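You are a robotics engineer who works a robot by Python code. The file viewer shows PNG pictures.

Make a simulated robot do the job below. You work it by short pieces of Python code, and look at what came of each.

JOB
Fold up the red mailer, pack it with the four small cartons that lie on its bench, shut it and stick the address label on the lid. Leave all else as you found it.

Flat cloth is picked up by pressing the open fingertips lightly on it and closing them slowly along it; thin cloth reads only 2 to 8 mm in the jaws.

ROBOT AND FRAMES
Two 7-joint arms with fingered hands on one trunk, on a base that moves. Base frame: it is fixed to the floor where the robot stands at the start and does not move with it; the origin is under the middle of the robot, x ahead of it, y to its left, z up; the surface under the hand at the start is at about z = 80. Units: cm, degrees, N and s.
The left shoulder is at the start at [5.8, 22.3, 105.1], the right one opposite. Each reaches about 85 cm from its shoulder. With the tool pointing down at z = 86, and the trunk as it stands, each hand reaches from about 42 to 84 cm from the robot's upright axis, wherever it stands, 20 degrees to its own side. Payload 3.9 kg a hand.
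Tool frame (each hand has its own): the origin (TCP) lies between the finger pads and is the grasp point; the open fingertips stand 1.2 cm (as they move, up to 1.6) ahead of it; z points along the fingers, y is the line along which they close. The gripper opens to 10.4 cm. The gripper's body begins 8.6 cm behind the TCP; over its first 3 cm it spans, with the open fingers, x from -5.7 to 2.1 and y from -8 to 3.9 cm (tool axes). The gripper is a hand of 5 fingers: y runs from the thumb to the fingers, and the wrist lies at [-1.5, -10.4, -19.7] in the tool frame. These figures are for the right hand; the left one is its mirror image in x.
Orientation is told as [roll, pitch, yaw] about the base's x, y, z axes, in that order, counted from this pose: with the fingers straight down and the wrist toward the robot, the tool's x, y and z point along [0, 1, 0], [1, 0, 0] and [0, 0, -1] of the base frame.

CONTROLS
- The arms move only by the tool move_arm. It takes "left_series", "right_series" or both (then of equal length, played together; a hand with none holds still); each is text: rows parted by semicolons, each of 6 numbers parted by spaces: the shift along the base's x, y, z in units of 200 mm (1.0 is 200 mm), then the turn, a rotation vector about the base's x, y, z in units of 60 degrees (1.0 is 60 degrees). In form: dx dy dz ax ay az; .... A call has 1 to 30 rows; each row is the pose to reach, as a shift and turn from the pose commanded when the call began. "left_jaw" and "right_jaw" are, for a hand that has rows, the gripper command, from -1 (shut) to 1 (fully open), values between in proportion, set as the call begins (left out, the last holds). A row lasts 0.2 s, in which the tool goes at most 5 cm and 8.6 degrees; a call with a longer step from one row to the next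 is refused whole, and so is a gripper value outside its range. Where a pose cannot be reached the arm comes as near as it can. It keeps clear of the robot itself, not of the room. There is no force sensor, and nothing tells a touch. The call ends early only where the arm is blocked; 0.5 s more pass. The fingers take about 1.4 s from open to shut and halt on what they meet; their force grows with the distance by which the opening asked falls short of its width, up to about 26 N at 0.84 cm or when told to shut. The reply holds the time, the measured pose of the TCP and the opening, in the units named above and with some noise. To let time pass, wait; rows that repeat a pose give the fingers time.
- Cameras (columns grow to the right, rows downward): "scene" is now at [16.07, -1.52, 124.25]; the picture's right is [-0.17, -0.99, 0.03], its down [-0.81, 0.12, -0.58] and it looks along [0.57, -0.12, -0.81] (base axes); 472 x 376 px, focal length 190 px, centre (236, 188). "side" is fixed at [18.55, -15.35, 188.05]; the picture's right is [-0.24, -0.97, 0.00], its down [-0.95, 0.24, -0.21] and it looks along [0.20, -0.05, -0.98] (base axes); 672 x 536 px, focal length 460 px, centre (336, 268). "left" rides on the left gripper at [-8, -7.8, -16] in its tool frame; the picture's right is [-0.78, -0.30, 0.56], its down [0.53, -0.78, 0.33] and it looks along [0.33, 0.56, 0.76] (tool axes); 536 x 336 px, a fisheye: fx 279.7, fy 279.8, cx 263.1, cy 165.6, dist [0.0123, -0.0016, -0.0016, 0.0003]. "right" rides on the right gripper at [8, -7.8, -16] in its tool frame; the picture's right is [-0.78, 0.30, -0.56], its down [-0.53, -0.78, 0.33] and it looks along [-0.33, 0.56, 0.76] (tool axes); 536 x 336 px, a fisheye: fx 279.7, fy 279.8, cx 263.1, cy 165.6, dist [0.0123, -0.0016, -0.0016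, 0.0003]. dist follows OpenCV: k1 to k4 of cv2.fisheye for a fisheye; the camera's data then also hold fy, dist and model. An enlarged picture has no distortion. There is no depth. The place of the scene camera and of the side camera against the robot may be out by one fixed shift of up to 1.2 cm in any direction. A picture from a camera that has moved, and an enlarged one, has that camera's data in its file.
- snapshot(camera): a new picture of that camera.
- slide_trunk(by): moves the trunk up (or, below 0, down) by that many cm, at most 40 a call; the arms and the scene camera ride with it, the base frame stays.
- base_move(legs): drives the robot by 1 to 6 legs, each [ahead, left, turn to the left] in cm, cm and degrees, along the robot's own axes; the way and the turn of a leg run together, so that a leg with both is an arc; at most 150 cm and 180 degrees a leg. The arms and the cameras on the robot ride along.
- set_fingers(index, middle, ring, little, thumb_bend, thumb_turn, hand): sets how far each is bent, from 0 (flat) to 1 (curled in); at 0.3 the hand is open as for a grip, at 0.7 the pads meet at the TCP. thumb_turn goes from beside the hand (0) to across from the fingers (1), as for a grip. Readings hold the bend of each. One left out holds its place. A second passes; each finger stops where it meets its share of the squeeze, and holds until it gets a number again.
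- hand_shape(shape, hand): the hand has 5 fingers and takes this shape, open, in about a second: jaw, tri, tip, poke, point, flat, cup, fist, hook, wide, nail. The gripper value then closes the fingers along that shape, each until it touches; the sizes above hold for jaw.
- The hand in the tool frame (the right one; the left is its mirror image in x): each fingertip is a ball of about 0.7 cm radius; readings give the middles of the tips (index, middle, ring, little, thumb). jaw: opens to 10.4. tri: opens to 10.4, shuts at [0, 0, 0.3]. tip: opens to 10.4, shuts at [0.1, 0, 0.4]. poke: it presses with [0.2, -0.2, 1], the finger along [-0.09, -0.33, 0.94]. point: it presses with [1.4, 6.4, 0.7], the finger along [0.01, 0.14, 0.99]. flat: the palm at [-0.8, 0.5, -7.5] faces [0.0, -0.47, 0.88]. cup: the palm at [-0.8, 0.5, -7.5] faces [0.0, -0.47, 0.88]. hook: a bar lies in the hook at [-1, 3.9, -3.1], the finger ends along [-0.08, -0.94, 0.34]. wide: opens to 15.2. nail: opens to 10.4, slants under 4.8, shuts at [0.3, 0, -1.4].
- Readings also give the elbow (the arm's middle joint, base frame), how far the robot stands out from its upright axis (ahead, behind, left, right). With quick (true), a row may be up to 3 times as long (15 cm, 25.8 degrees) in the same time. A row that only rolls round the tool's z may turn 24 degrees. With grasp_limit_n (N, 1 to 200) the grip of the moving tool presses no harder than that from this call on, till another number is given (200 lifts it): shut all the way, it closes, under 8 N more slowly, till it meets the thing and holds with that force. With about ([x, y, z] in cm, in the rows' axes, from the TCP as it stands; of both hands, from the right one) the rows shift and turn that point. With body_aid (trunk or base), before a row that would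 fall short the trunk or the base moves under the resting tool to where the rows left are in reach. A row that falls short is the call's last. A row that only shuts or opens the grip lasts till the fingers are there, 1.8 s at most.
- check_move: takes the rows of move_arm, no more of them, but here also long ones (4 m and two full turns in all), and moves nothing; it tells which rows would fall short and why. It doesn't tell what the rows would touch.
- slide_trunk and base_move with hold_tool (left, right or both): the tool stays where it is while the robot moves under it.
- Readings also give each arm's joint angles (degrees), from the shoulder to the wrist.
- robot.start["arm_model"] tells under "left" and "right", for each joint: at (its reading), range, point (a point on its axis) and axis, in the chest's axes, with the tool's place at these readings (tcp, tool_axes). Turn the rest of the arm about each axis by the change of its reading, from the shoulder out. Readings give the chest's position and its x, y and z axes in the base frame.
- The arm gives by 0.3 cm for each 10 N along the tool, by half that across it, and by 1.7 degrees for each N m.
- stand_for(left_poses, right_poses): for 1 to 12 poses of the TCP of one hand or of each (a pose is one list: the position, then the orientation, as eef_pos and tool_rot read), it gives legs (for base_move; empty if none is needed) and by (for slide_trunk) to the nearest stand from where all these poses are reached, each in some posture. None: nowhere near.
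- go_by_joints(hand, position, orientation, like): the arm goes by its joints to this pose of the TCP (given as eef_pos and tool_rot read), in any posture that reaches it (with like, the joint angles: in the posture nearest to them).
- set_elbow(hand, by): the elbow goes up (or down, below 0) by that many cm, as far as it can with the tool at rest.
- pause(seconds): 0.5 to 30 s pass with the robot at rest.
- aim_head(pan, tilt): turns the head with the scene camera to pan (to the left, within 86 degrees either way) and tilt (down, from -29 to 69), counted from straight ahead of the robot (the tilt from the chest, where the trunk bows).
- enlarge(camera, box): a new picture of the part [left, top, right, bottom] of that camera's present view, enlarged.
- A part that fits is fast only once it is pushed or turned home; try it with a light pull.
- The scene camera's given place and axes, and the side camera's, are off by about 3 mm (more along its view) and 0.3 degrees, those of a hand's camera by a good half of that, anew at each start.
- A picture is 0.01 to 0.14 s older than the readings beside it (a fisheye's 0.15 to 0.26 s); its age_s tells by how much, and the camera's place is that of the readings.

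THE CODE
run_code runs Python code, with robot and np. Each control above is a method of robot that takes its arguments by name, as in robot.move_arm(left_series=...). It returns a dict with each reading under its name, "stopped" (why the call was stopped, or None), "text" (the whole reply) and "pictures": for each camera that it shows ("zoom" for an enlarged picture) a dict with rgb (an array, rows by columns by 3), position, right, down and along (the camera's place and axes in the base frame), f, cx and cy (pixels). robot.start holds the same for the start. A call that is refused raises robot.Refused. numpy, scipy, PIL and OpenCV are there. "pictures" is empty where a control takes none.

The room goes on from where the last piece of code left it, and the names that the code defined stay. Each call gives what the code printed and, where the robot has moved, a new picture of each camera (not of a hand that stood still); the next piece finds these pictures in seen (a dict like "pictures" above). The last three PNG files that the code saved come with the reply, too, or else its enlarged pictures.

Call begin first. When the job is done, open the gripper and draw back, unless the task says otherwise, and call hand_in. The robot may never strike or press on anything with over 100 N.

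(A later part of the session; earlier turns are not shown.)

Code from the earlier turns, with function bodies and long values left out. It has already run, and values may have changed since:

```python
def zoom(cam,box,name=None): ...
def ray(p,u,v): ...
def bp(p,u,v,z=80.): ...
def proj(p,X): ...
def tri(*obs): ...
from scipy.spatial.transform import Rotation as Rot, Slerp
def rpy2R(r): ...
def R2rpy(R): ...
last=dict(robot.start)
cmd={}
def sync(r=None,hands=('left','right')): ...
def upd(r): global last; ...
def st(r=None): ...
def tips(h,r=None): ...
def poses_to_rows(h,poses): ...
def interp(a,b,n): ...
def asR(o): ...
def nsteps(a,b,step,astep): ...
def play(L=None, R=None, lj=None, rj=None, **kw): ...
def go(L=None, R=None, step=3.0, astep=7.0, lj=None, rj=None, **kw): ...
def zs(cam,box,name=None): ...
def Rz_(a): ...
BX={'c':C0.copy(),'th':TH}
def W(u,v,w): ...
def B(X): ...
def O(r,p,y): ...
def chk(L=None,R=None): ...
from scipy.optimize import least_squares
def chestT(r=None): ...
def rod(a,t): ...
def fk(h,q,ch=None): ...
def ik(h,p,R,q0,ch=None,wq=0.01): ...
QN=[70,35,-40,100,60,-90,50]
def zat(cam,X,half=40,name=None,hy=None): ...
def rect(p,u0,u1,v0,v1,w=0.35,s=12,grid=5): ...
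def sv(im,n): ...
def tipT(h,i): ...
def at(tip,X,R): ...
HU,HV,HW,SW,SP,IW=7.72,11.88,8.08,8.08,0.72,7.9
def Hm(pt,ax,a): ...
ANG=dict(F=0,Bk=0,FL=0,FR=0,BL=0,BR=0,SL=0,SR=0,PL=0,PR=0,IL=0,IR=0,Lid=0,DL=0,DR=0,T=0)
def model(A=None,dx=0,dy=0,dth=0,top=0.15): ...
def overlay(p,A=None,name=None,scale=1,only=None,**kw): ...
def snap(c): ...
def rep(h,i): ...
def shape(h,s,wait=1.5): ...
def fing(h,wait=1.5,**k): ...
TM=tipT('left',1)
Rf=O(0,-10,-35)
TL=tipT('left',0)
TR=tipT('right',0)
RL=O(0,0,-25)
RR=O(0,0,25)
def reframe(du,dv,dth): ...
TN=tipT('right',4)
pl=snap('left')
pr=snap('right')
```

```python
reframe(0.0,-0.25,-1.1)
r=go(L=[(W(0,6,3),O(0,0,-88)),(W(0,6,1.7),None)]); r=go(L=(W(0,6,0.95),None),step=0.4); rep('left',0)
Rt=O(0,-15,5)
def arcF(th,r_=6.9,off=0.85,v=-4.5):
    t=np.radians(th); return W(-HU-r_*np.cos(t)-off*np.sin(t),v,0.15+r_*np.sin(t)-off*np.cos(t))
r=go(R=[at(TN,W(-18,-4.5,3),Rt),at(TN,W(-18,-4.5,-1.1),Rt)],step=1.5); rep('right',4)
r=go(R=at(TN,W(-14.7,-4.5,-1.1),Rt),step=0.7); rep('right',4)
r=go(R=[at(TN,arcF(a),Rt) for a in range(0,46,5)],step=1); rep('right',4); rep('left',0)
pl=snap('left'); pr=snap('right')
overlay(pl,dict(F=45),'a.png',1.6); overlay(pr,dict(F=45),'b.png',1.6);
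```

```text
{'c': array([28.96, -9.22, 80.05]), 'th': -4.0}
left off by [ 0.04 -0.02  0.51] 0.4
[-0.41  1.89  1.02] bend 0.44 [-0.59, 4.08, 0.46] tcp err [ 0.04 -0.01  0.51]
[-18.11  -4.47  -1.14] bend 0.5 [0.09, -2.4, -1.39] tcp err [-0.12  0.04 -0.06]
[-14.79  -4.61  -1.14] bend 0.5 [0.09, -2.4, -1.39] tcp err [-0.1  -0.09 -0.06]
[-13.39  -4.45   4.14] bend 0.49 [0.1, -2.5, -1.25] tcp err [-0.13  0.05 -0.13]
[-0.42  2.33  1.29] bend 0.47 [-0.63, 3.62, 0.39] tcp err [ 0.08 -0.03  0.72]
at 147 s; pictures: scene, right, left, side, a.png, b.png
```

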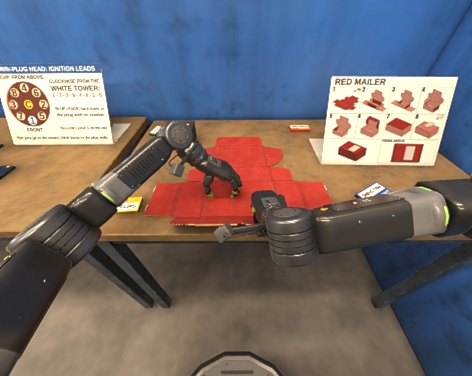

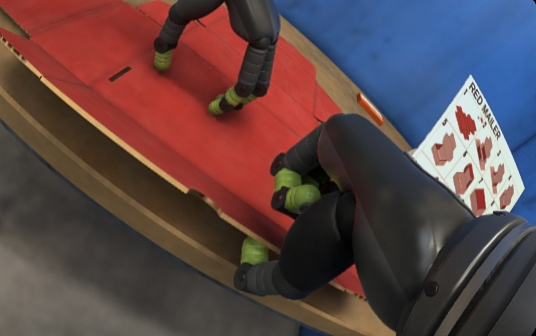

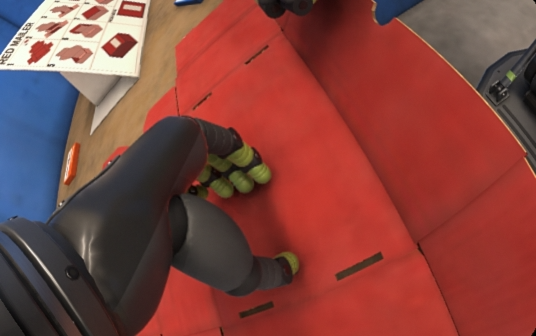

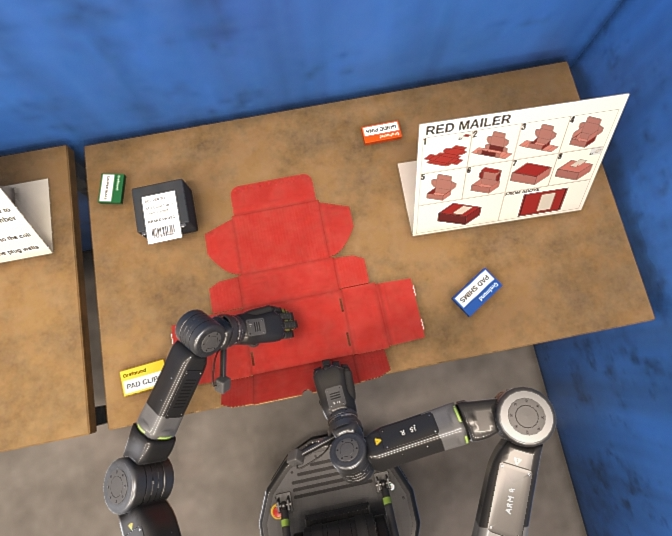

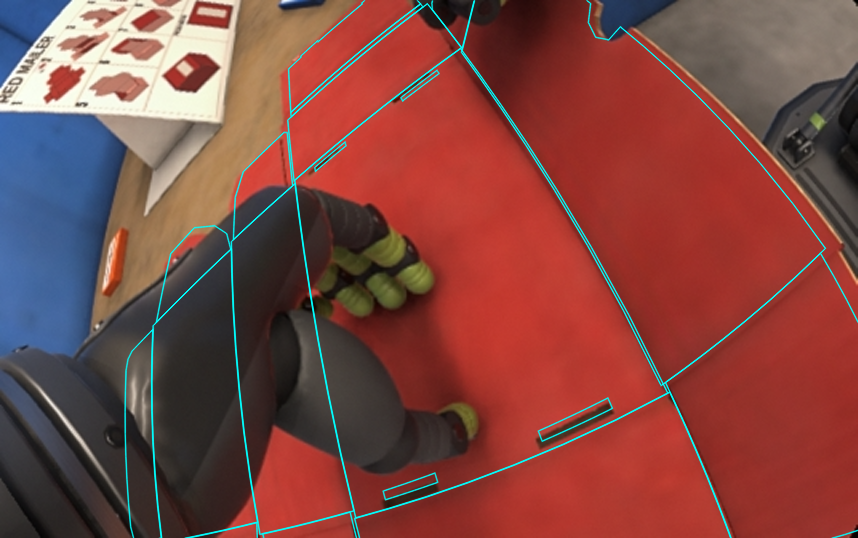

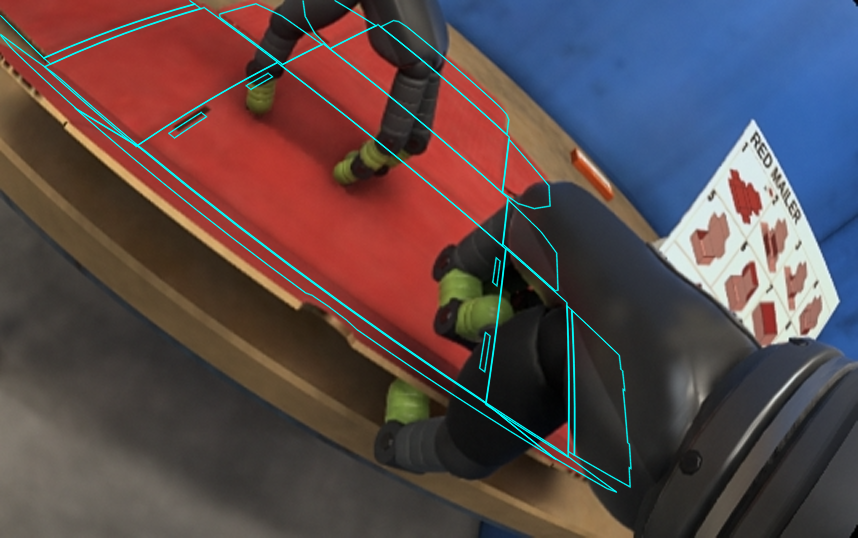

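```python
r=go(R=[at(TN,arcF(a),Rt) for a in range(50,96,5)],step=1); rep('right',4); rep('left',0)
pl=snap('left'); pr=snap('right')
overlay(pr,dict(F=92),'a.png',1.3)
r=go(R=[at(TN,arcF(a),Rt) for a in range(90,39,-10)],step=1.5); rep('right',4); rep('left',0)
pl=snap('left'); pr=snap('right')
overlay(pl,dict(F=60),'b.png',1.3); overlay(pr,dict(F=60),'c.png',1.3);
```

```text
[-8.09 -4.45  7.26] bend 0.5 [0.09, -2.43, -1.42] tcp err [-0.09  0.04  0.14]
[-0.13  2.01  0.95] bend 0.45 [-0.54, 3.97, 0.37] tcp err [0.27 0.   0.36]
[-13.5   -4.46   4.11] bend 0.5 [0.1, -2.34, -1.43] tcp err [0.01 0.02 0.12]
[-0.14  2.01  0.95] bend 0.45 [-0.54, 3.97, 0.37] tcp err [0.26 0.   0.36]
at 151 s; pictures: scene, right, left, side, a.png, b.png, c.png
```

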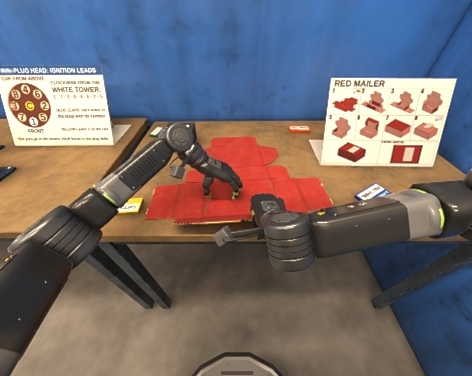

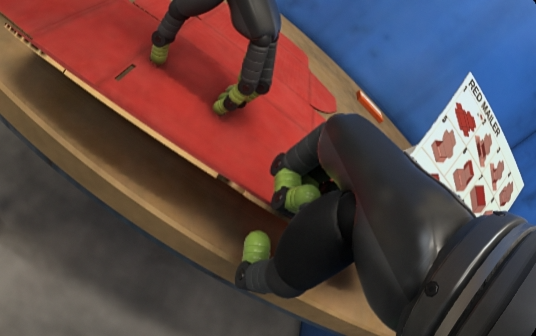

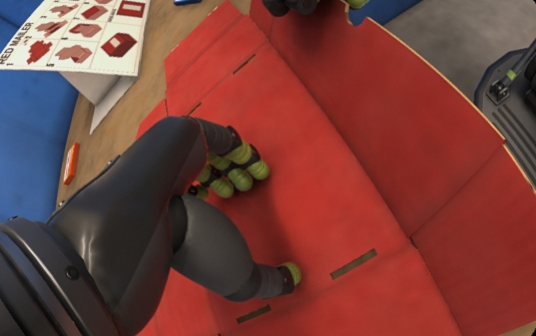

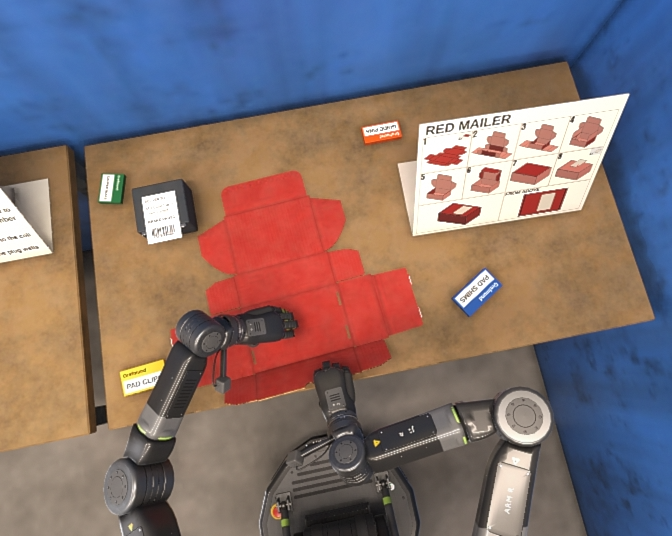

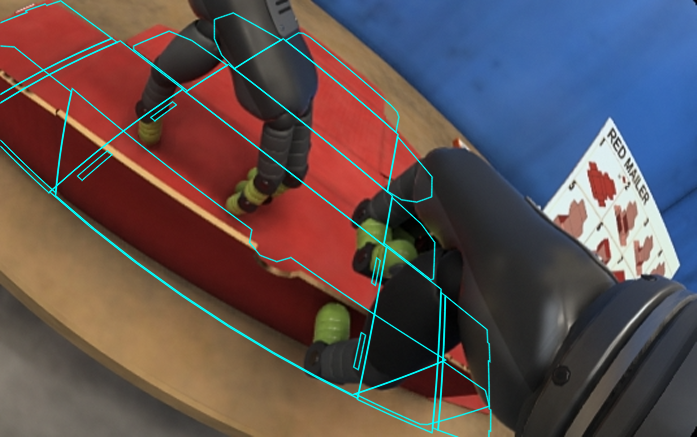

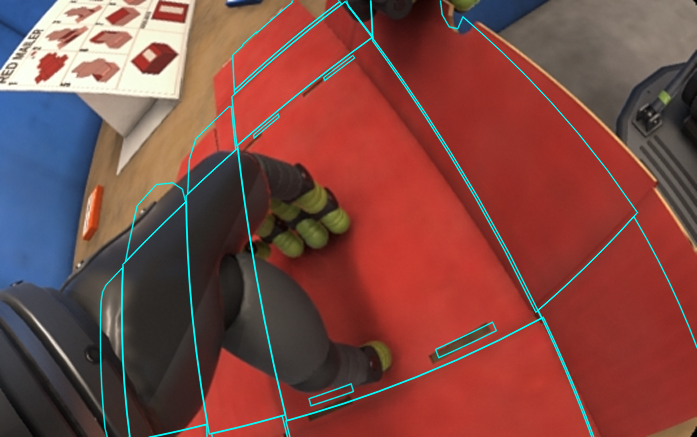

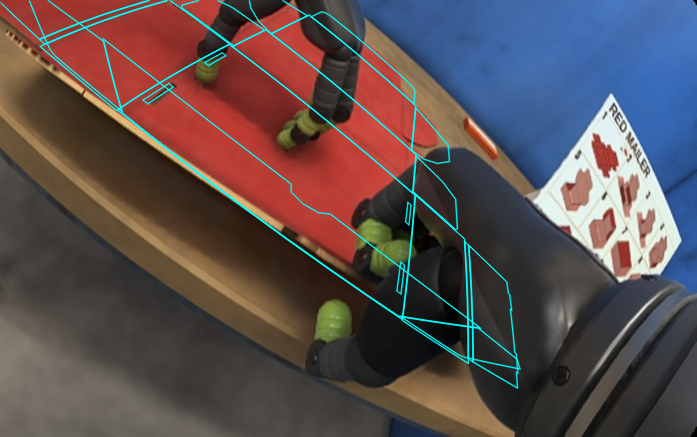

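```python
def Ts(A):
    A={**ANG,**A}; z=0.15; T={'base':np.eye(4)}
    T['F']=Hm((-HU,0,z),(0,1,0),A['F']); T['Bk']=Hm((HU,0,z),(0,-1,0),A['Bk'])
    T['Lid']=T['Bk']@Hm((15.9,0,z),(0,-1,0),A['Lid']); T['T']=T['Lid']@Hm((30.8,0,z),(0,-1,0),A['T'])
    for s,n in ((1,'L'),(-1,'R')):
        T['F'+n]=T['F']@Hm((0,s*11.5,z),(s,0,0),A['F'+n]); T['B'+n]=T['Bk']@Hm((0,s*11.5,z),(s,0,0),A['B'+n])
        T['S'+n]=Hm((0,s*HV,z),(s,0,0),A['S'+n]); T['P'+n]=T['S'+n]@Hm((0,s*(HV+SW),z),(s,0,0),A['P'+n]); T['I'+n]=T['P'+n]@Hm((0,s*(HV+SW+SP),z),(s,0,0),A['I'+n])
        T['D'+n]=T['Lid']@Hm((0,s*10.72,z),(s,0,0),A['D'+n])
    return T
def PT(pan,u,v,n=0.15,A=None,dx=0,dy=0,dth=0):
    # point at flat coords (u,v), n above the mid plane (inside face is +)
    q=Ts(A or {})[pan]@np.array([u,v,0.15+n,1]); return W(dx,dy,0)+Rz_(BX['th']+dth)@q[:3]
SL_={'fL':('base',-4.07,11.2),'bL':('base',4.07,11.2),'fR':('base',-4.07,-11.2),'bR':('base',4.07,-11.2)}
def fit(obs,free,pose=True,apply=True):
    names=list(free); x0=[ANG[k] for k in names]+([0,0,0] if pose else [])
    def f(x):
        A=dict(zip(names,x)); d=x[len(names):] if pose else (0,0,0); res=[]
        for p,pt,uv in obs:
            pt=SL_.get(pt,pt) if isinstance(pt,str) else pt
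            X=PT(*pt,A=A,dx=d[0],dy=d[1],dth=d[2]); dist=(X-p['position'])@p['along']
            res+=list((proj(p,X)[0]-np.array(uv))/p['f']*np.linalg.norm(X-p['position']))
        return np.array(res)
    s=least_squares(f,x0,loss='soft_l1',f_scale=0.2); print(dict(zip(names+['dx','dy','dth'],s.x.round(2).tolist())),'res',np.linalg.norm(s.fun.reshape(-1,2),axis=1).round(2))
    if apply:
        ANG.update(dict(zip(names,s.x)))
        if pose: reframe(*s.x[len(names):])
ANG['F']=45
fit([(pl,'fL',(353,263)),(pl,'bL',(254,314)),(pl,'fR',(244,65)),(pl,'bR',(196,108)),(pr,'fL',(125,72)),(pl,('F',-15.8,11.5),(656/1.3,183/1.3)),(pr,('F',-15.8,11.5),(65,71))],['F'])
overlay(pl,{},'b.png',1.3); overlay(pr,{},'c.png',1.3);
```

```text
{'F': 42.22, 'dx': 1.14, 'dy': 0.25, 'dth': 4.41} res [0.03 0.17 0.26 0.47 0.09 0.1  0.19]
{'c': array([30.12, -9.05, 80.05]), 'th': np.float64(0.40842199075627317)}
at 151 s; pictures: b.png, c.png
```

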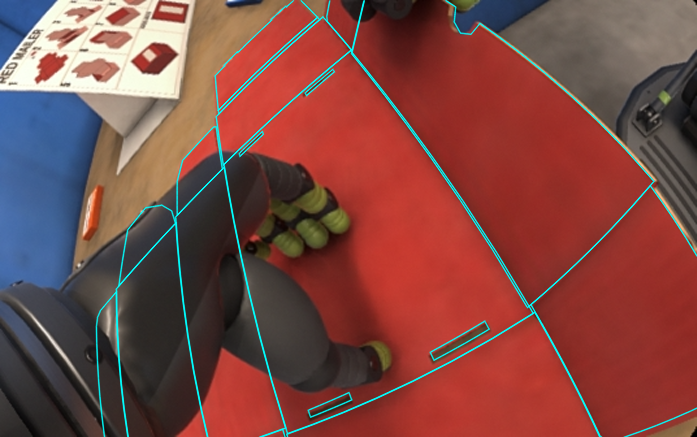

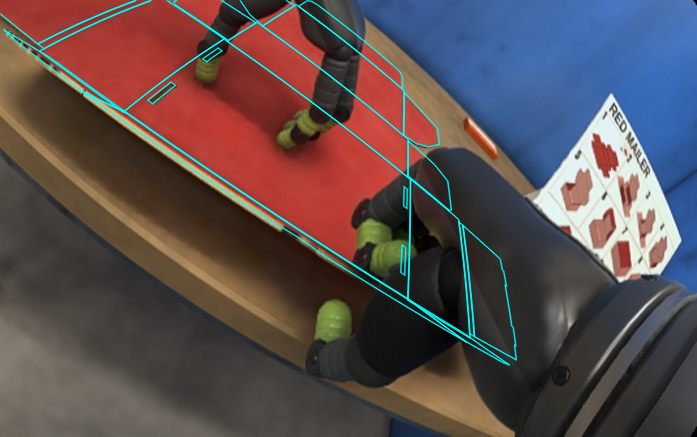

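```python
SIDE_OFF=np.array([0.39,-0.55,0])
_zoom0=zoom
def fixp(cam,p):
    p=dict(p)
    if cam=='side': p['position']=np.array(p['position'])+SIDE_OFF
    return p
def snap(c): return fixp(c,robot.snapshot(camera=c)['pictures'][c])
def zoom(cam,box,name=None): return fixp(cam,_zoom0(cam,box,name))
def chest_at(ur,vr,hd=0,dz=0):
    cp,cR=chestT(); h0=last['robot x, y, heading'][2]; b=np.array(list(last['robot x, y, heading'][:2])+[0])
    Rr=Rz_(BX['th']+hd-h0); n=W(ur,vr,0); n[2]=0
    return n+Rr@(cp-b)+[0,0,dz], Rr@cR
def plan(h,poses,ch=None,q0=None):
    q=np.array(q0 if q0 is not None else last[h+'_joint angles'],float)
    for p,R in poses:
        q,e=ik(h,p,R,q,ch); _,_,J,_=fk(h,q,ch); cam=p+R@np.array([8 if h=='right' else -8,-7.8,-16])
        print('tcp',B(p).round(0),'err %.1f'%e,q.round(0),'wr',B(J[5]).round(0),'el',B(J[3]).round(0),'cam',B(cam).round(0))
def arcB(th,r_=13.,off=0.85,v=9.):
    t=np.radians(th); return W(HU+r_*np.cos(t)+off*np.sin(t),v,0.15+r_*np.sin(t)-off*np.cos(t))
TI=np.array([-1.05,9.28,-2.09])
for ur,vr in ((-53,5),(-46,5)):
    print(ur,vr); plan('left',[at(TI,arcB(a),O(0,-18,-80)) for a in (8,45,90,135)],chest_at(ur,vr),QN)
    plan('right',[at([1.05,9.28,-2.09],W(3,-2,1),O(0,-12,45))],chest_at(ur,vr),QN)
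print(B(np.array(last['robot x, y, heading'][:2]+[80])))
sv(rect(snap('side'),-25,55,-55,55,s=8),'c.png')
```

```text
-53 5
tcp [20. 17. -4.] err 4.0 [ 84.   6. -23.   8.  79. -76. -93.] wr [14. 33. 13.] el [-15.  30.  18.] cam [10. 28.  9.]
tcp [17. 17.  4.] err 0.5 [ 91.   7. -23.   7.  79. -83. -88.] wr [15. 33. 19.] el [-15.  30.  22.] cam [ 7. 28. 17.]
tcp [ 8. 17.  8.] err 6.8 [ 96.   7. -24.   3.  79. -94. -86.] wr [15. 34. 23.] el [-15.  30.  25.] cam [-2. 28. 21.]
tcp [-1. 17.  5.] err 14.1 [  92.    8.  -24.    3.   80. -100.  -89.] wr [15. 35. 18.] el [-15.  31.  23.] cam [-11.  28.  18.]
tcp [-2. -9. -3.] err 0.0 [ 49.  50. -47. 114.  58. -53.   5.] wr [-11. -20.  14.] el [-32. -41.   9.] cam [-16. -11.  11.]
-46 5
tcp [20. 17. -4.] err 0.1 [ 71.  14. -26.  36.  83. -81. -79.] wr [19. 33. 12.] el [-11.  34.  12.] cam [10. 28.  9.]
tcp [17. 17.  4.] err 0.0 [ 68.  19. -25.  59.  84. -86. -62.] wr [16. 33. 19.] el [-13.  37.  11.] cam [ 7. 28. 17.]
tcp [ 8. 17.  8.] err 0.0 [ 58.  28. -21.  89.  87. -89. -43.] wr [ 7. 33. 24.] el [-17.  42.   7.] cam [-2. 28. 21.]
tcp [-1. 17.  5.] err 0.0 [ 42.  34. -16. 112.  87. -85. -36.] wr [-3. 33. 21.] el [-24.  45.   3.] cam [-11.  28.  18.]
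tcp [-2. -9. -3.] err 0.0 [ 44.  59. -49. 128.  51. -50.  17.] wr [-11. -20.  14.] el [-29. -45.  11.] cam [-16. -11.  11.]
[-59.32   4.68  -0.05]
at 151 s; pictures: c.png
```

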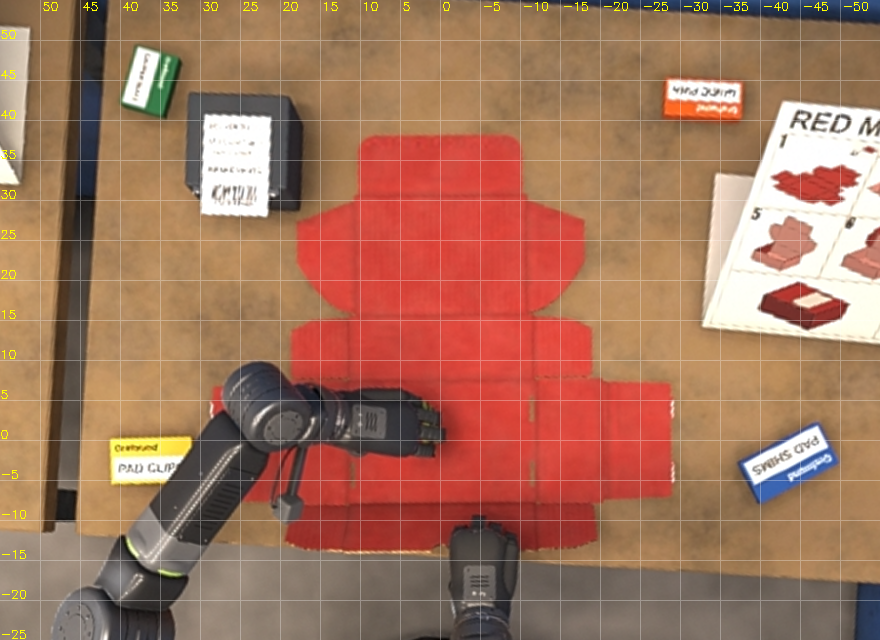

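```python
def frameR(z,y):
    z=np.array(z,float); z/=np.linalg.norm(z); y=np.array(y,float); y-=z*(y@z); y/=np.linalg.norm(y)
    return Rz_(BX['th'])@np.array([np.cross(y,z),y,z]).T
def wallgrip(ang,rot,hu=-HU,hw=0.15,r_=5.6,v=-3.5,back=0):
    t=np.radians(ang); a=np.radians(rot); d=np.array([np.cos(t),0,-np.sin(t)]); n=np.array([np.sin(t),0,np.cos(t)])
    z=d*np.cos(a)+np.array([0,1,0])*np.sin(a); p=np.array([hu,v,hw])-d*r_-z*back
    return (W(*p),frameR(z,n))
pL=B(cmd['left'][0])
r=go(L=[(W(pL[0],pL[1],12),None),(W(2,24,14),O(0,-10,-70))],R=(cmd['right'][0]+[-5,-2,1],None))
upd(robot.hand_shape(shape='flat',hand='left')); shape('right','jaw',0.5)
g=wallgrip(42,35,back=6)
r=go(R=(g[0]+[0,0,1],g[1]),rj=-0.15); r=go(R=g); print(last['right_fingertips']); st()
pr=snap('right'); overlay(pr,{},'c.png',1.3);
```

```text
right jaw [0.32, 0.27, 0.3, 0.3, 0.34, 0.98] [[0.59, 5.81, 0.23], [-1.13, 6.46, 0.3], [-2.7, 6.0, -0.04], [-4.27, 5.68, -1.84], [-0.03, -5.91, 0.1]]
right off by [-1.39  1.18 -3.21] 38.7
time: 156.9
left_eef_pos: [32.21, 14.95, 93.88]
left_tool_rot: [-0.4, -10.0, -69.6]
left_finger_gap: 0.0
left_shape: flat
left_bend: [0.0, 0.0, 0.0, 0.0, 0.7, 0.0]
left_fingertips: [[-1.17, 9.71, -2.45], [1.03, 10.6, -2.02], [3.15, 9.78, -2.37], [5.47, 7.62, -3.66], [-4.02, 5.73, -4.66]]
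left_joint angles: [80.1, 42.2, -41.5, 74.2, 96.9, -83.6, -40.8]
left_elbow: [2.83, 37.03, 98.1]
right_eef_pos: [13.25, -14.92, 85.03]
right_tool_rot: [6.0, -20.9, 2.5]
right_finger_gap: 5.22
right_shape: jaw
right_bend: [0.51, 0.51, 0.5, 0.48, 0.48, 1.0]
right_fingertips: [[0.61, 3.15, 0.41], [-1.09, 3.26, 0.
right off by [-1.35  1.29 -2.28] 38.1
time: 157.6
left_eef_pos: [32.21, 14.93, 93.89]
left_tool_rot: [-0.3, -9.9, -69.7]
left_finger_gap: 0.0
left_shape: flat
left_bend: [0.0, 0.0, 0.0, 0.0, 0.7, 0.0]
left_fingertips: [[-1.17, 9.71, -2.45], [1.03, 10.6, -2.02], [3.15, 9.78, -2.37], [5.53, 7.63, -3.61], [-4.02, 5.73, -4.66]]
left_joint angles: [80.1, 42.2, -41.5, 74.2, 96.9, -83.6, -40.8]
left_elbow: [2.83, 37.03, 98.1]
right_eef_pos: [13.29, -14.81, 84.96]
right_tool_rot: [6.3, -21.3, 2.7]
right_finger_gap: 4.39
right_shape: jaw
right_bend: [0.54, 0.53, 0.53, 0.53, 0.53, 1.0]
right_fingertips: [[0.61, 2.89, 0.36], [-1.07, 2.94, 0.
[[0.61, 2.89, 0.36], [-1.07, 2.94, 0.4], [-2.7, 3.03, 0.09], [-4.22, 3.21, -1.16], [0.04, -2.89, 0.35]]
left [32.21 14.93 93.89] [ -0.3  -9.9 -69.7] gap 0.0 flat elb [ 2.83 37.03 98.1 ] q [ 80.  42. -42.  74.  97. -84. -41.]
right [ 13.29 -14.81  84.96] [  6.3 -21.3   2.7] gap 4.39 jaw elb [ -0.33 -49.15 103.53] q [  97.   42. -103.  144.   18.  -87.  104.]
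t 157.6 base [-29.24, -4.79, -2.9] chest [-27.37, -4.82, 105.87]
at 158 s; pictures: scene, right, left, side, c.png
```

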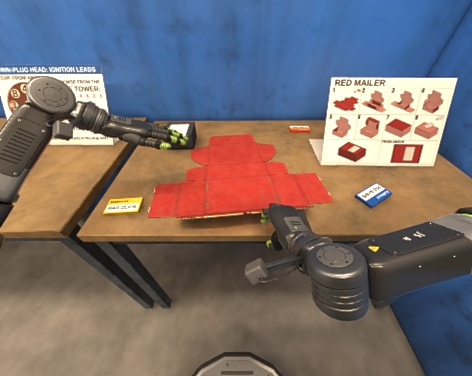

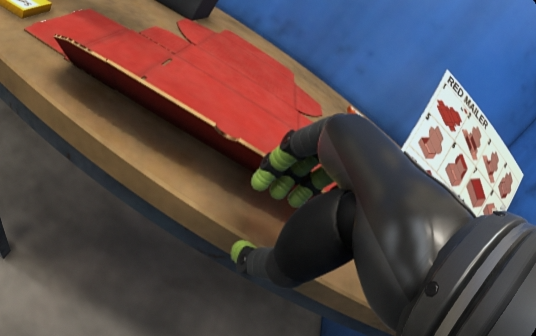

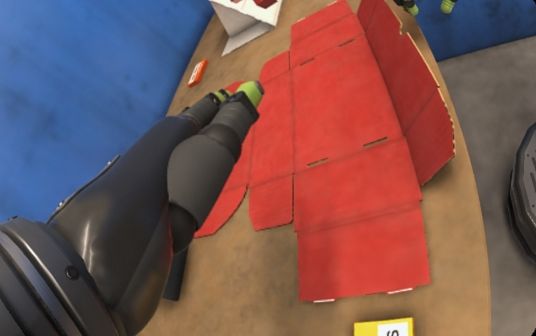

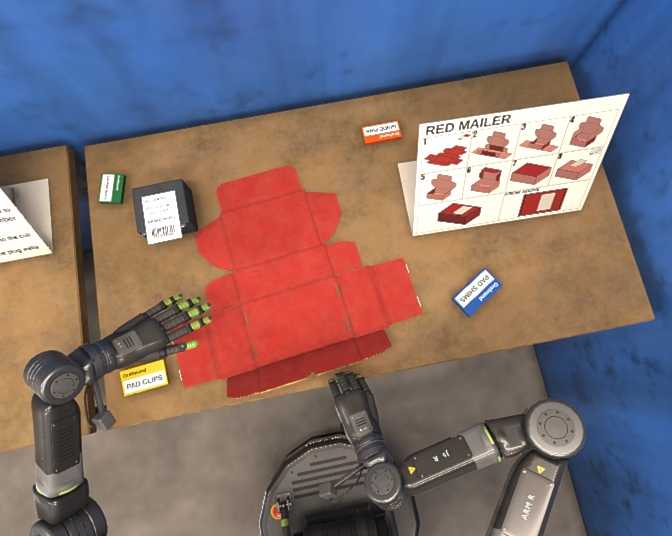

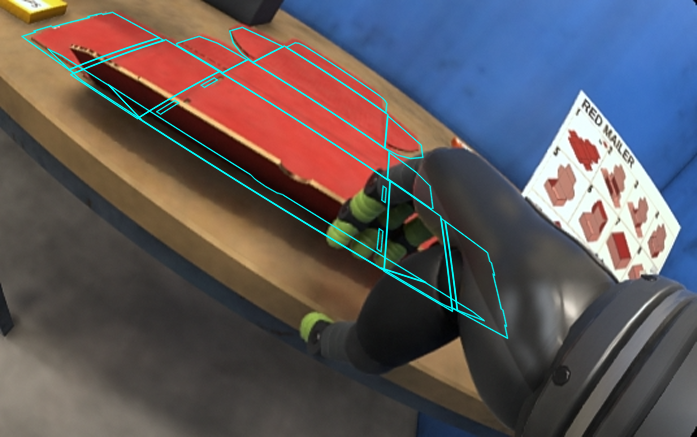

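```python
class Short(Exception): pass
def play(L=None,R=None,lj=None,rj=None,check=True,tol=0.35,**kw):
    n=max(len(L or []),len(R or []))
    if L and len(L)<n: L=L+[L[-1]]*(n-len(L))
    if R and len(R)<n: R=R+[R[-1]]*(n-len(R))
    if check:
        idx=sorted(set(np.linspace(0,n-1,min(n,30)).round().astype(int)))
        a={h+'_series':poses_to_rows(h,[S[i] for i in idx]) for h,S in (('left',L),('right',R)) if S}
        c=robot.check_move(**a)
        if 'fall short' in c['text']:
            raise Short('CHECK n=%d '%len(idx)+' | '.join(l for l in c['text'].split('\n') if 'fingertips' not in l))
    for i in range(0,n,30):
        a=dict(kw)
        if L:
            a['left_series']=poses_to_rows('left',L[i:i+30])
            if lj is not None and i==0: a['left_jaw']=lj
        if R:
            a['right_series']=poses_to_rows('right',R[i:i+30])
            if rj is not None and i==0: a['right_jaw']=rj
        r=upd(robot.move_arm(**a))
        for h,S in (('left',L),('right',R)):
            if S:
                tg=S[i:i+30][-1]; cmd[h]=(np.array(tg[0],float),tg[1])
                e=B(r[h+'_eef_pos'])-B(tg[0]); ea=np.degrees(Rot.from_matrix(rpy2R(r[h+'_tool_rot'])@tg[1].T).magnitude())
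                if np.linalg.norm(e)>tol or ea>1.5: print(h,'off by',e,round(ea,1))
        if r.get('stopped') or 'short' in r['text']:
            sync(r,[h for h,S in (('left',L),('right',R)) if S])
            raise Short(str(r.get('stopped'))+' | '.join(l for l in r['text'].split('\n') if 'short' in l or 'block' in l or 'back' in l))
    return r
def rel(h,du=0,dv=0,dw=0): return (cmd[h][0]+Rz_(BX['th'])@np.array([du,dv,dw],float),None)
def stb():
    for h in ('left','right'):
        q=last[h+'_joint angles']; _,_,J,_=fk(h,q); R=rpy2R(last[h+'_tool_rot'])
        print(h,'tcp',B(last[h+'_eef_pos']).round(1),'rpy',R2rpy(Rz_(-BX['th'])@R).round(0),'wr',B(J[5]).round(0),'el',B(last[h+'_elbow']).round(0),'q',np.array(q).round(0))
    print('robot',B(np.array(last['robot x, y, heading'][:2]+[80])).round(1),'hd',round(last['robot x, y, heading'][2]-BX['th'],1),'chest z',last['chest position'][2],'t',last['time'])
r=upd(robot.slide_trunk(by=10)); sync(); stb(); print(last['chest axes'])
pl=snap('left'); pr=snap('right'); ps=zoom('side',[160,150,440,410])
overlay(pl,{},'a.png',1.6); overlay(ps,{},'b.png',1.3);
```

```text
left tcp [ 2.  24.1 23.8] rpy [ -0. -10. -70.] wr [-1. 37. 41.] el [-28.  41.  27.] q [ 71.  31. -26.  64.  82. -92. -47.]
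right tcp [-16.7  -5.7  14.9] rpy [  6. -21.   2.] wr [-34. -10.  29.] el [-40. -38.  17.] q [ 48.  38. -59. 138.  10. -89.  68.]
robot [-59.3   4.7  -0. ] hd -3.3 chest z 116.15 t 159.5
[[0.9974, -0.0505, -0.0514], [0.0506, 0.9987, -0.0002], [0.0514, -0.0024, 0.9987]]
at 160 s; pictures: scene, right, left, side, a.png, b.png
```

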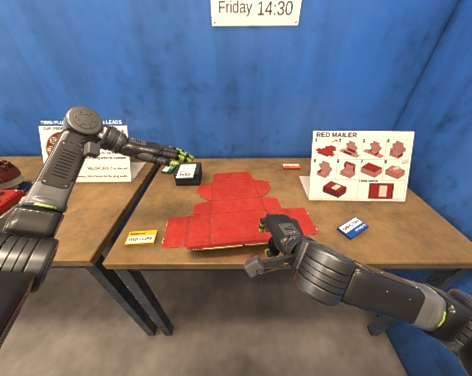

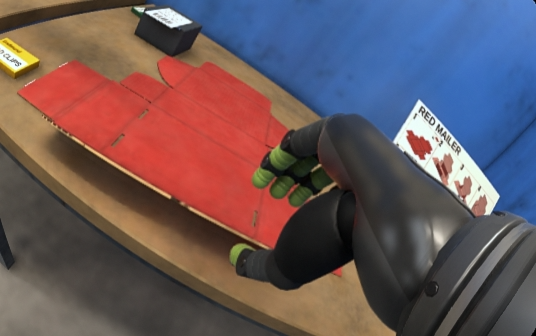

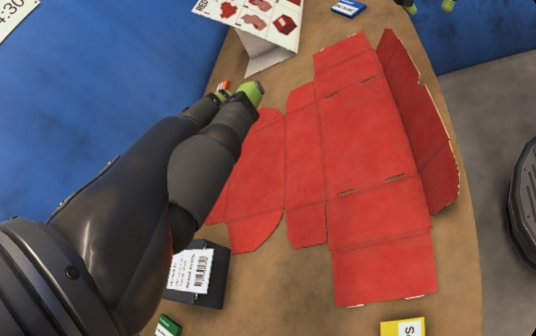

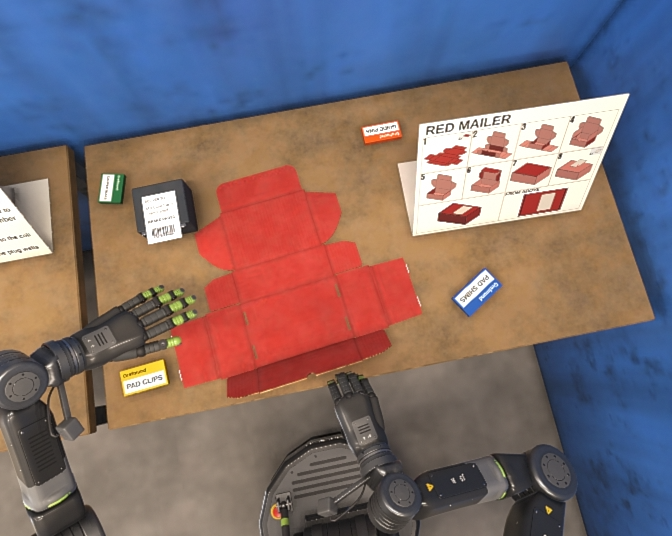

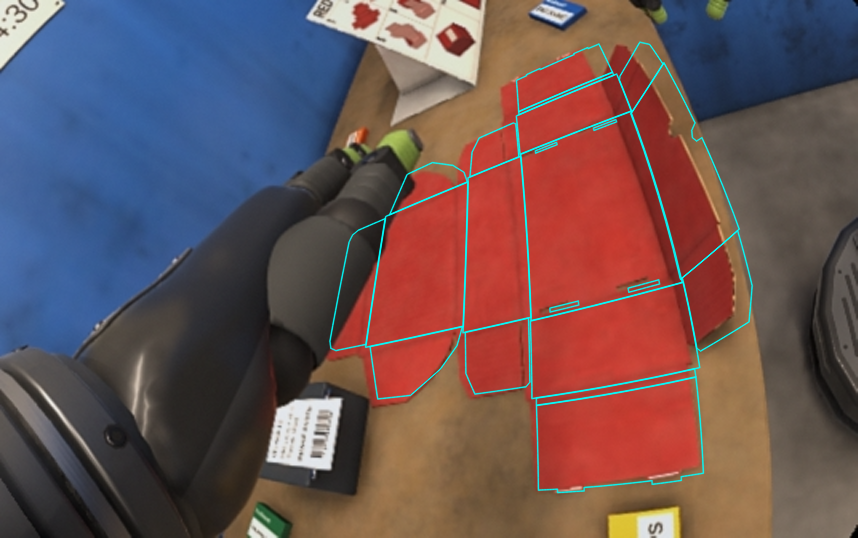

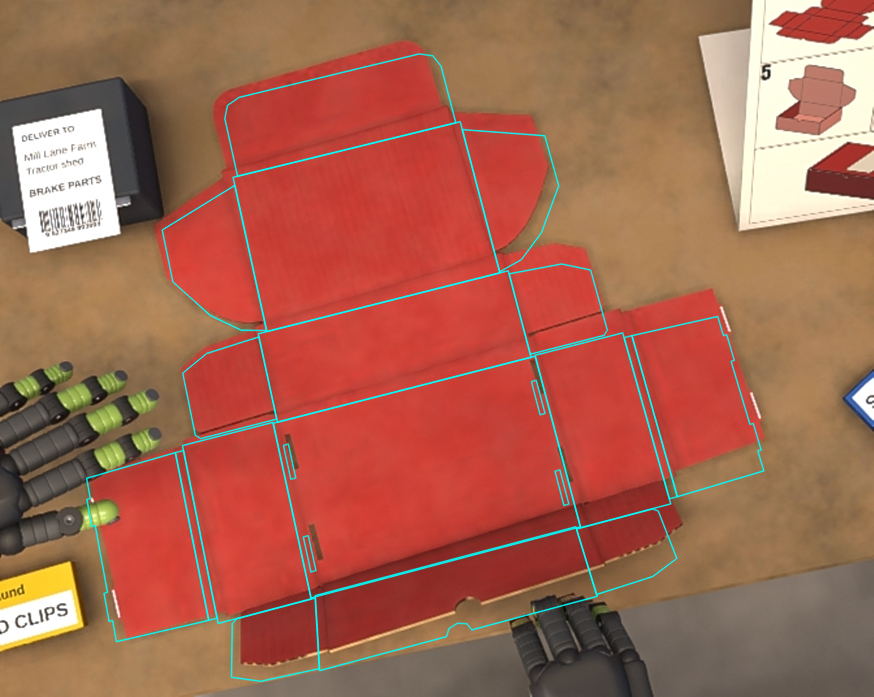

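```python
def sc(s,*uv): return tuple(np.array(uv)/s)
fit([(ps,'bL',sc(1.3,291,452)),(ps,'fL',sc(1.3,316,541)),(ps,('IR',7.1,-28.6),sc(1.3,713,289)),(ps,('IR',-7.1,-28.6),sc(1.3,761,440)),(ps,('IL',-7.1,28.6),sc(1.3,120,637)),(ps,('F',-15.8,11.5),sc(1.3,331,652)),(ps,('F',-15.8,-11.5),sc(1.3,592,567)),
(pl,'fL',sc(1.6,640,282)),(pl,'bL',sc(1.6,558,305)),(pl,'bR',sc(1.6,533,149)),(pl,('F',-15.8,11.5),sc(1.6,720,227))],['F'])
overlay(ps,{},'b.png',1.0)
for rot in (20,35,50):
    print(rot); chk(R=[wallgrip(ANG['F'],rot,back=6),wallgrip(ANG['F'],rot)])
```

```text
{'F': 46.06, 'dx': 1.32, 'dy': -0.45, 'dth': 2.34} res [0.07 0.15 0.15 0.25 0.44 0.29 0.83 0.59 0.22 0.3  0.54]
{'c': array([31.45, -9.48, 80.05]), 'th': np.float64(2.7516094014989494)}
20
every row is in reach
right fingertips at the last pose, as now bent (base frame): [[22.1, -12.8, 86.2], [22.6, -14.3, 85.8], [22.9, -15.9, 85.7], [22.7, -17.8, 86.3], [18.0, -13.5, 82.0]]
35
every row is in reach
right fingertips at the last pose, as now bent (base frame): [[22.0, -12.8, 86.3], [22.8, -14.1, 85.6], [23.4, -15.6, 85.2], [23.4, -17.5, 85.5], [18.0, -13.5, 82.1]]
50
every row is in reach
right fingertips at the last pose, as now bent (base frame): [[21.9, -12.8, 86.5], [22.8, -13.8, 85.5], [23.7, -15.1, 84.9], [24.1, -17.0, 84.8], [17.9, -13.4, 82.1]]
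at 160 s; pictures: scene, side, b.png
```

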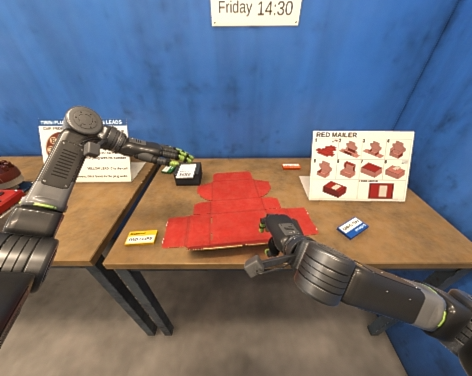

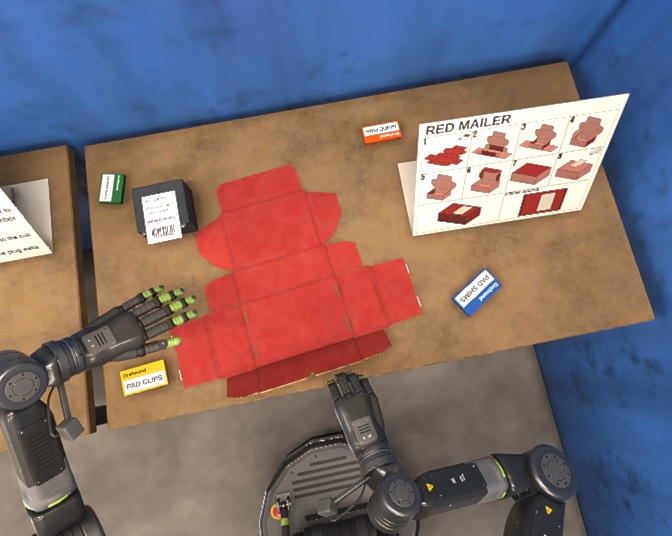

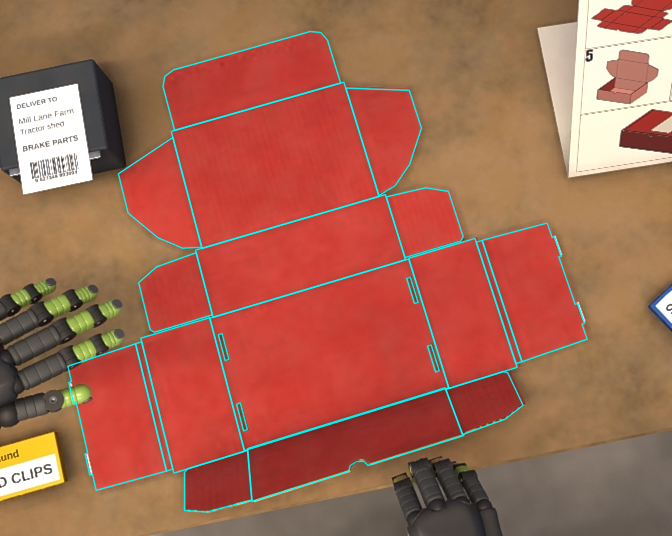

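```python
g=wallgrip(46,35,back=7)
r=go(R=[(g[0]+[-1,0,4],g[1]),g]); r=go(R=wallgrip(46,35),step=1.5); stb()
pr=snap('right'); overlay(pr,{},'c.png',1.3); z=zat('left',cmd['right'][0],45,'b.png')
```

```text
left tcp [ 1.7 24.5 24. ] rpy [  0. -10. -72.] wr [-1. 38. 42.] el [-27.  43.  27.] q [ 71.  31. -26.  64.  82. -92. -47.]
right tcp [-11.7  -3.5   4.4] rpy [ 35. -44.   0.] wr [-30. -16.   8.] el [-55. -33.   9.] q [ 15.  35. -41. 106. -30. -10.  89.]
robot [-60.4   7.6  -0. ] hd -5.7 chest z 116.16 t 163.0
at 163 s; pictures: scene, right, side, c.png, b.png
```

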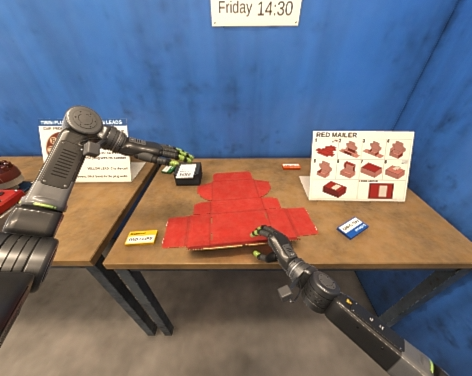

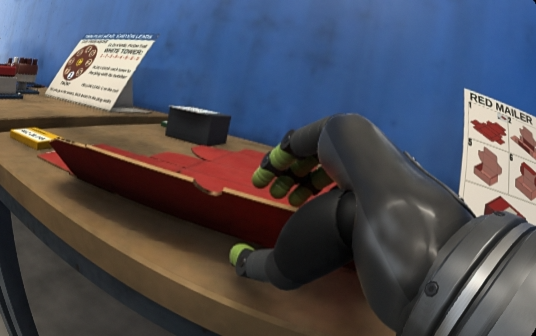

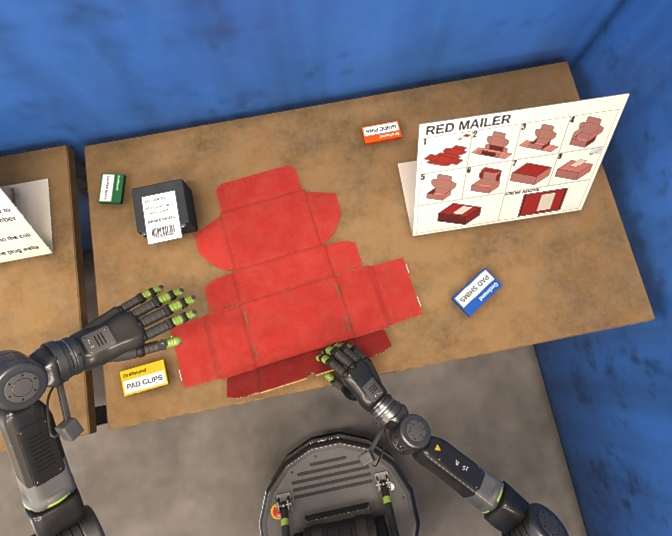

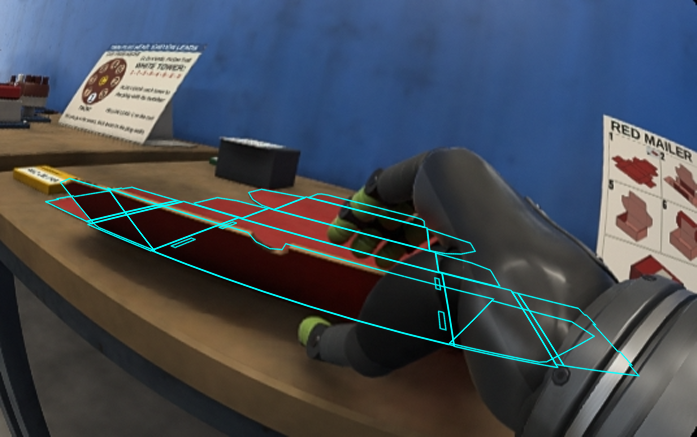

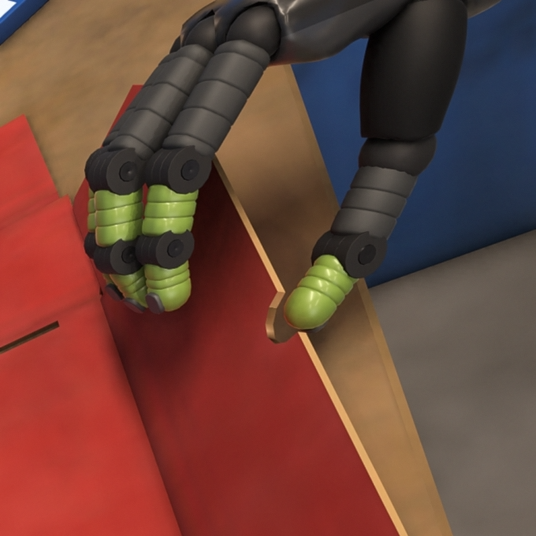

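```python
r=go(R=(None,None),rj=-1,grasp_limit_n=12); upd(robot.pause(seconds=1)); print(last['right_finger_gap'],last['right_fingertips'],last['right_bend'])
pr=snap('right'); overlay(pr,{},'c.png',1.3)
old=dict(c=BX['c'].copy(),th=BX['th'])
reframe(-2.0,-2.0,-6.0)
g=wallgrip(46,35)
r=go(R=(g[0]+[0,0,0.3],g[1]),step=0.6,astep=1.2); stb()
ps=zoom('side',[160,150,440,410]); overlay(ps,{},'b.png',1.0);
```

```text
0.02 [[0.64, 0.3, 0.36], [-1.09, 0.43, 0.24], [-2.72, 0.47, -0.07], [-4.32, 0.33, -1.09], [0.05, -1.05, 0.34]] [0.7, 0.71, 0.71, 0.71, 0.68, 1.0]
{'c': array([ 29.54, -11.58,  80.05]), 'th': np.float64(-3.2483905985010506)}
left tcp [ 0.9 26.7 24. ] rpy [  0. -10. -66.] wr [-3. 40. 42.] el [-30.  42.  27.] q [ 71.  31. -26.  64.  82. -92. -47.]
right tcp [-11.7  -3.6   4.8] rpy [ 35. -44.  -0.] wr [-30. -16.   8.] el [-53. -36.   8.] q [  7.  34. -37. 112. -39. -17.  92.]
robot [-59.1   3.4  -0. ] hd 0.3 chest z 116.21 t 167.6
at 168 s; pictures: scene, right, side, c.png, b.png
```

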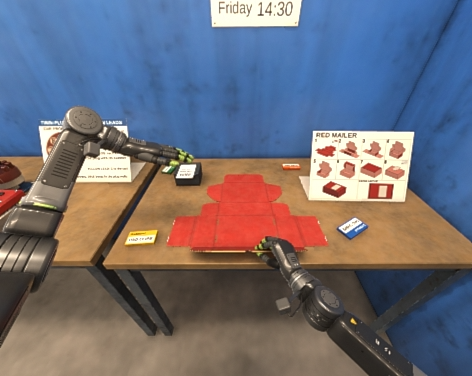

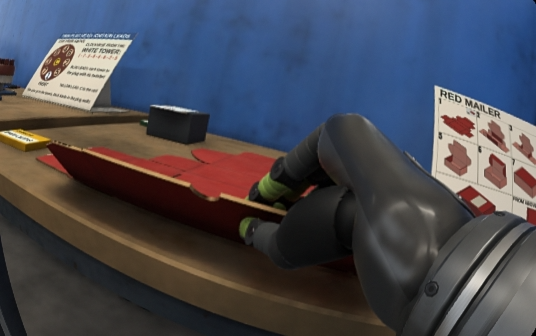

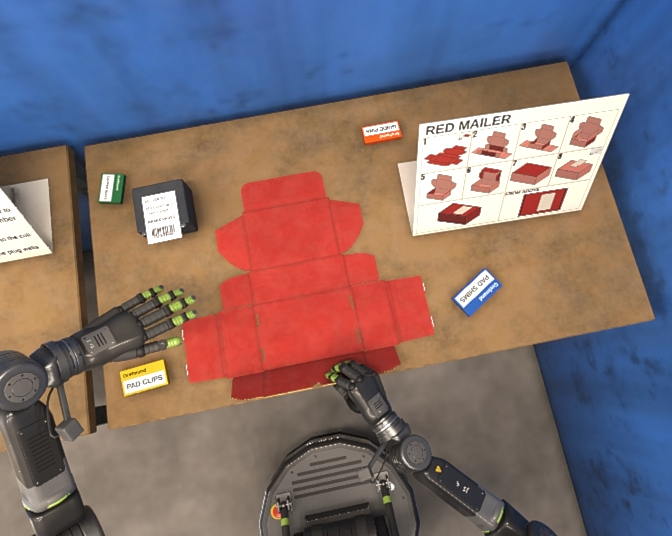

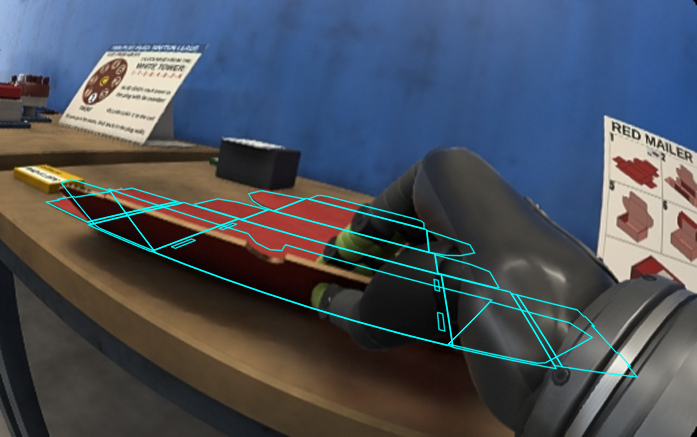

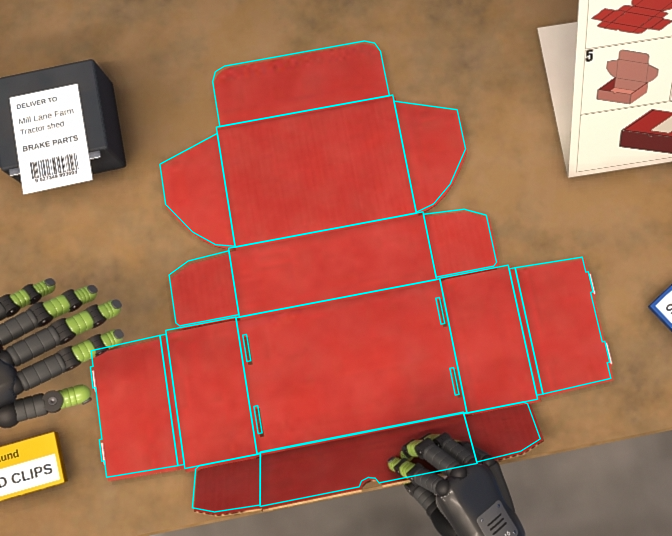

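```python
reframe(-3,0,0); g=wallgrip(46,35)
r=go(R=(g[0]+[0,0,0.3],g[1]),step=0.8)
ch=chest_at(-52,12,-25)
plan('left',[at(TI,arcB(a,v=v),O(0,-18,-85)) for a,v in ((8,20),(8,9),(45,9),(90,9),(135,9))],ch,[70,30,-40,60,85,-70,-50])
plan('right',[cmd['right'],at([1.05,9.28,-2.09],W(3,-2,1),O(0,-12,45))],ch)
```

```text
{'c': array([ 26.55, -11.41,  80.05]), 'th': np.float64(-3.2483905985010506)}
tcp [21. 28. -4.] err 3.4 [  63.   36.  -27.    8.   98.  -79. -108.] wr [17. 43. 13.] el [-11.  38.  24.] cam [12. 40.  9.]
tcp [21. 17. -4.] err 2.4 [  66.   27.  -28.    7.   97.  -72. -103.] wr [18. 33. 13.] el [-10.  32.  24.] cam [12. 29.  9.]
tcp [18. 17.  4.] err 0.0 [ 57.  36. -28.  39.  98. -75. -81.] wr [18. 33. 19.] el [-12.  38.  21.] cam [ 9. 29. 17.]
tcp [ 9. 17.  8.] err 0.0 [ 38.  50. -24.  80. 100. -68. -58.] wr [ 9. 33. 24.] el [-17.  48.  19.] cam [-0. 29. 21.]
tcp [-1. 17.  5.] err 0.0 [ 17.  58. -19. 102. 100. -55. -52.] wr [-0. 33. 21.] el [-23.  53.  19.] cam [-10.  29.  18.]
tcp [-12.  -4.   4.] err 0.0 [ 25.  36. -58. 106. -33.  -3.  96.] wr [-30. -16.   8.] el [-56. -30.  11.] cam [-30.  -6.  12.]
tcp [-2. -9. -3.] err 0.1 [  79.   21. -108.   71.  -56.   20.  131.] wr [-11. -20.  14.] el [-36. -31.  28.] cam [-16. -11.  11.]
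at 170 s; pictures: scene, right, side
```

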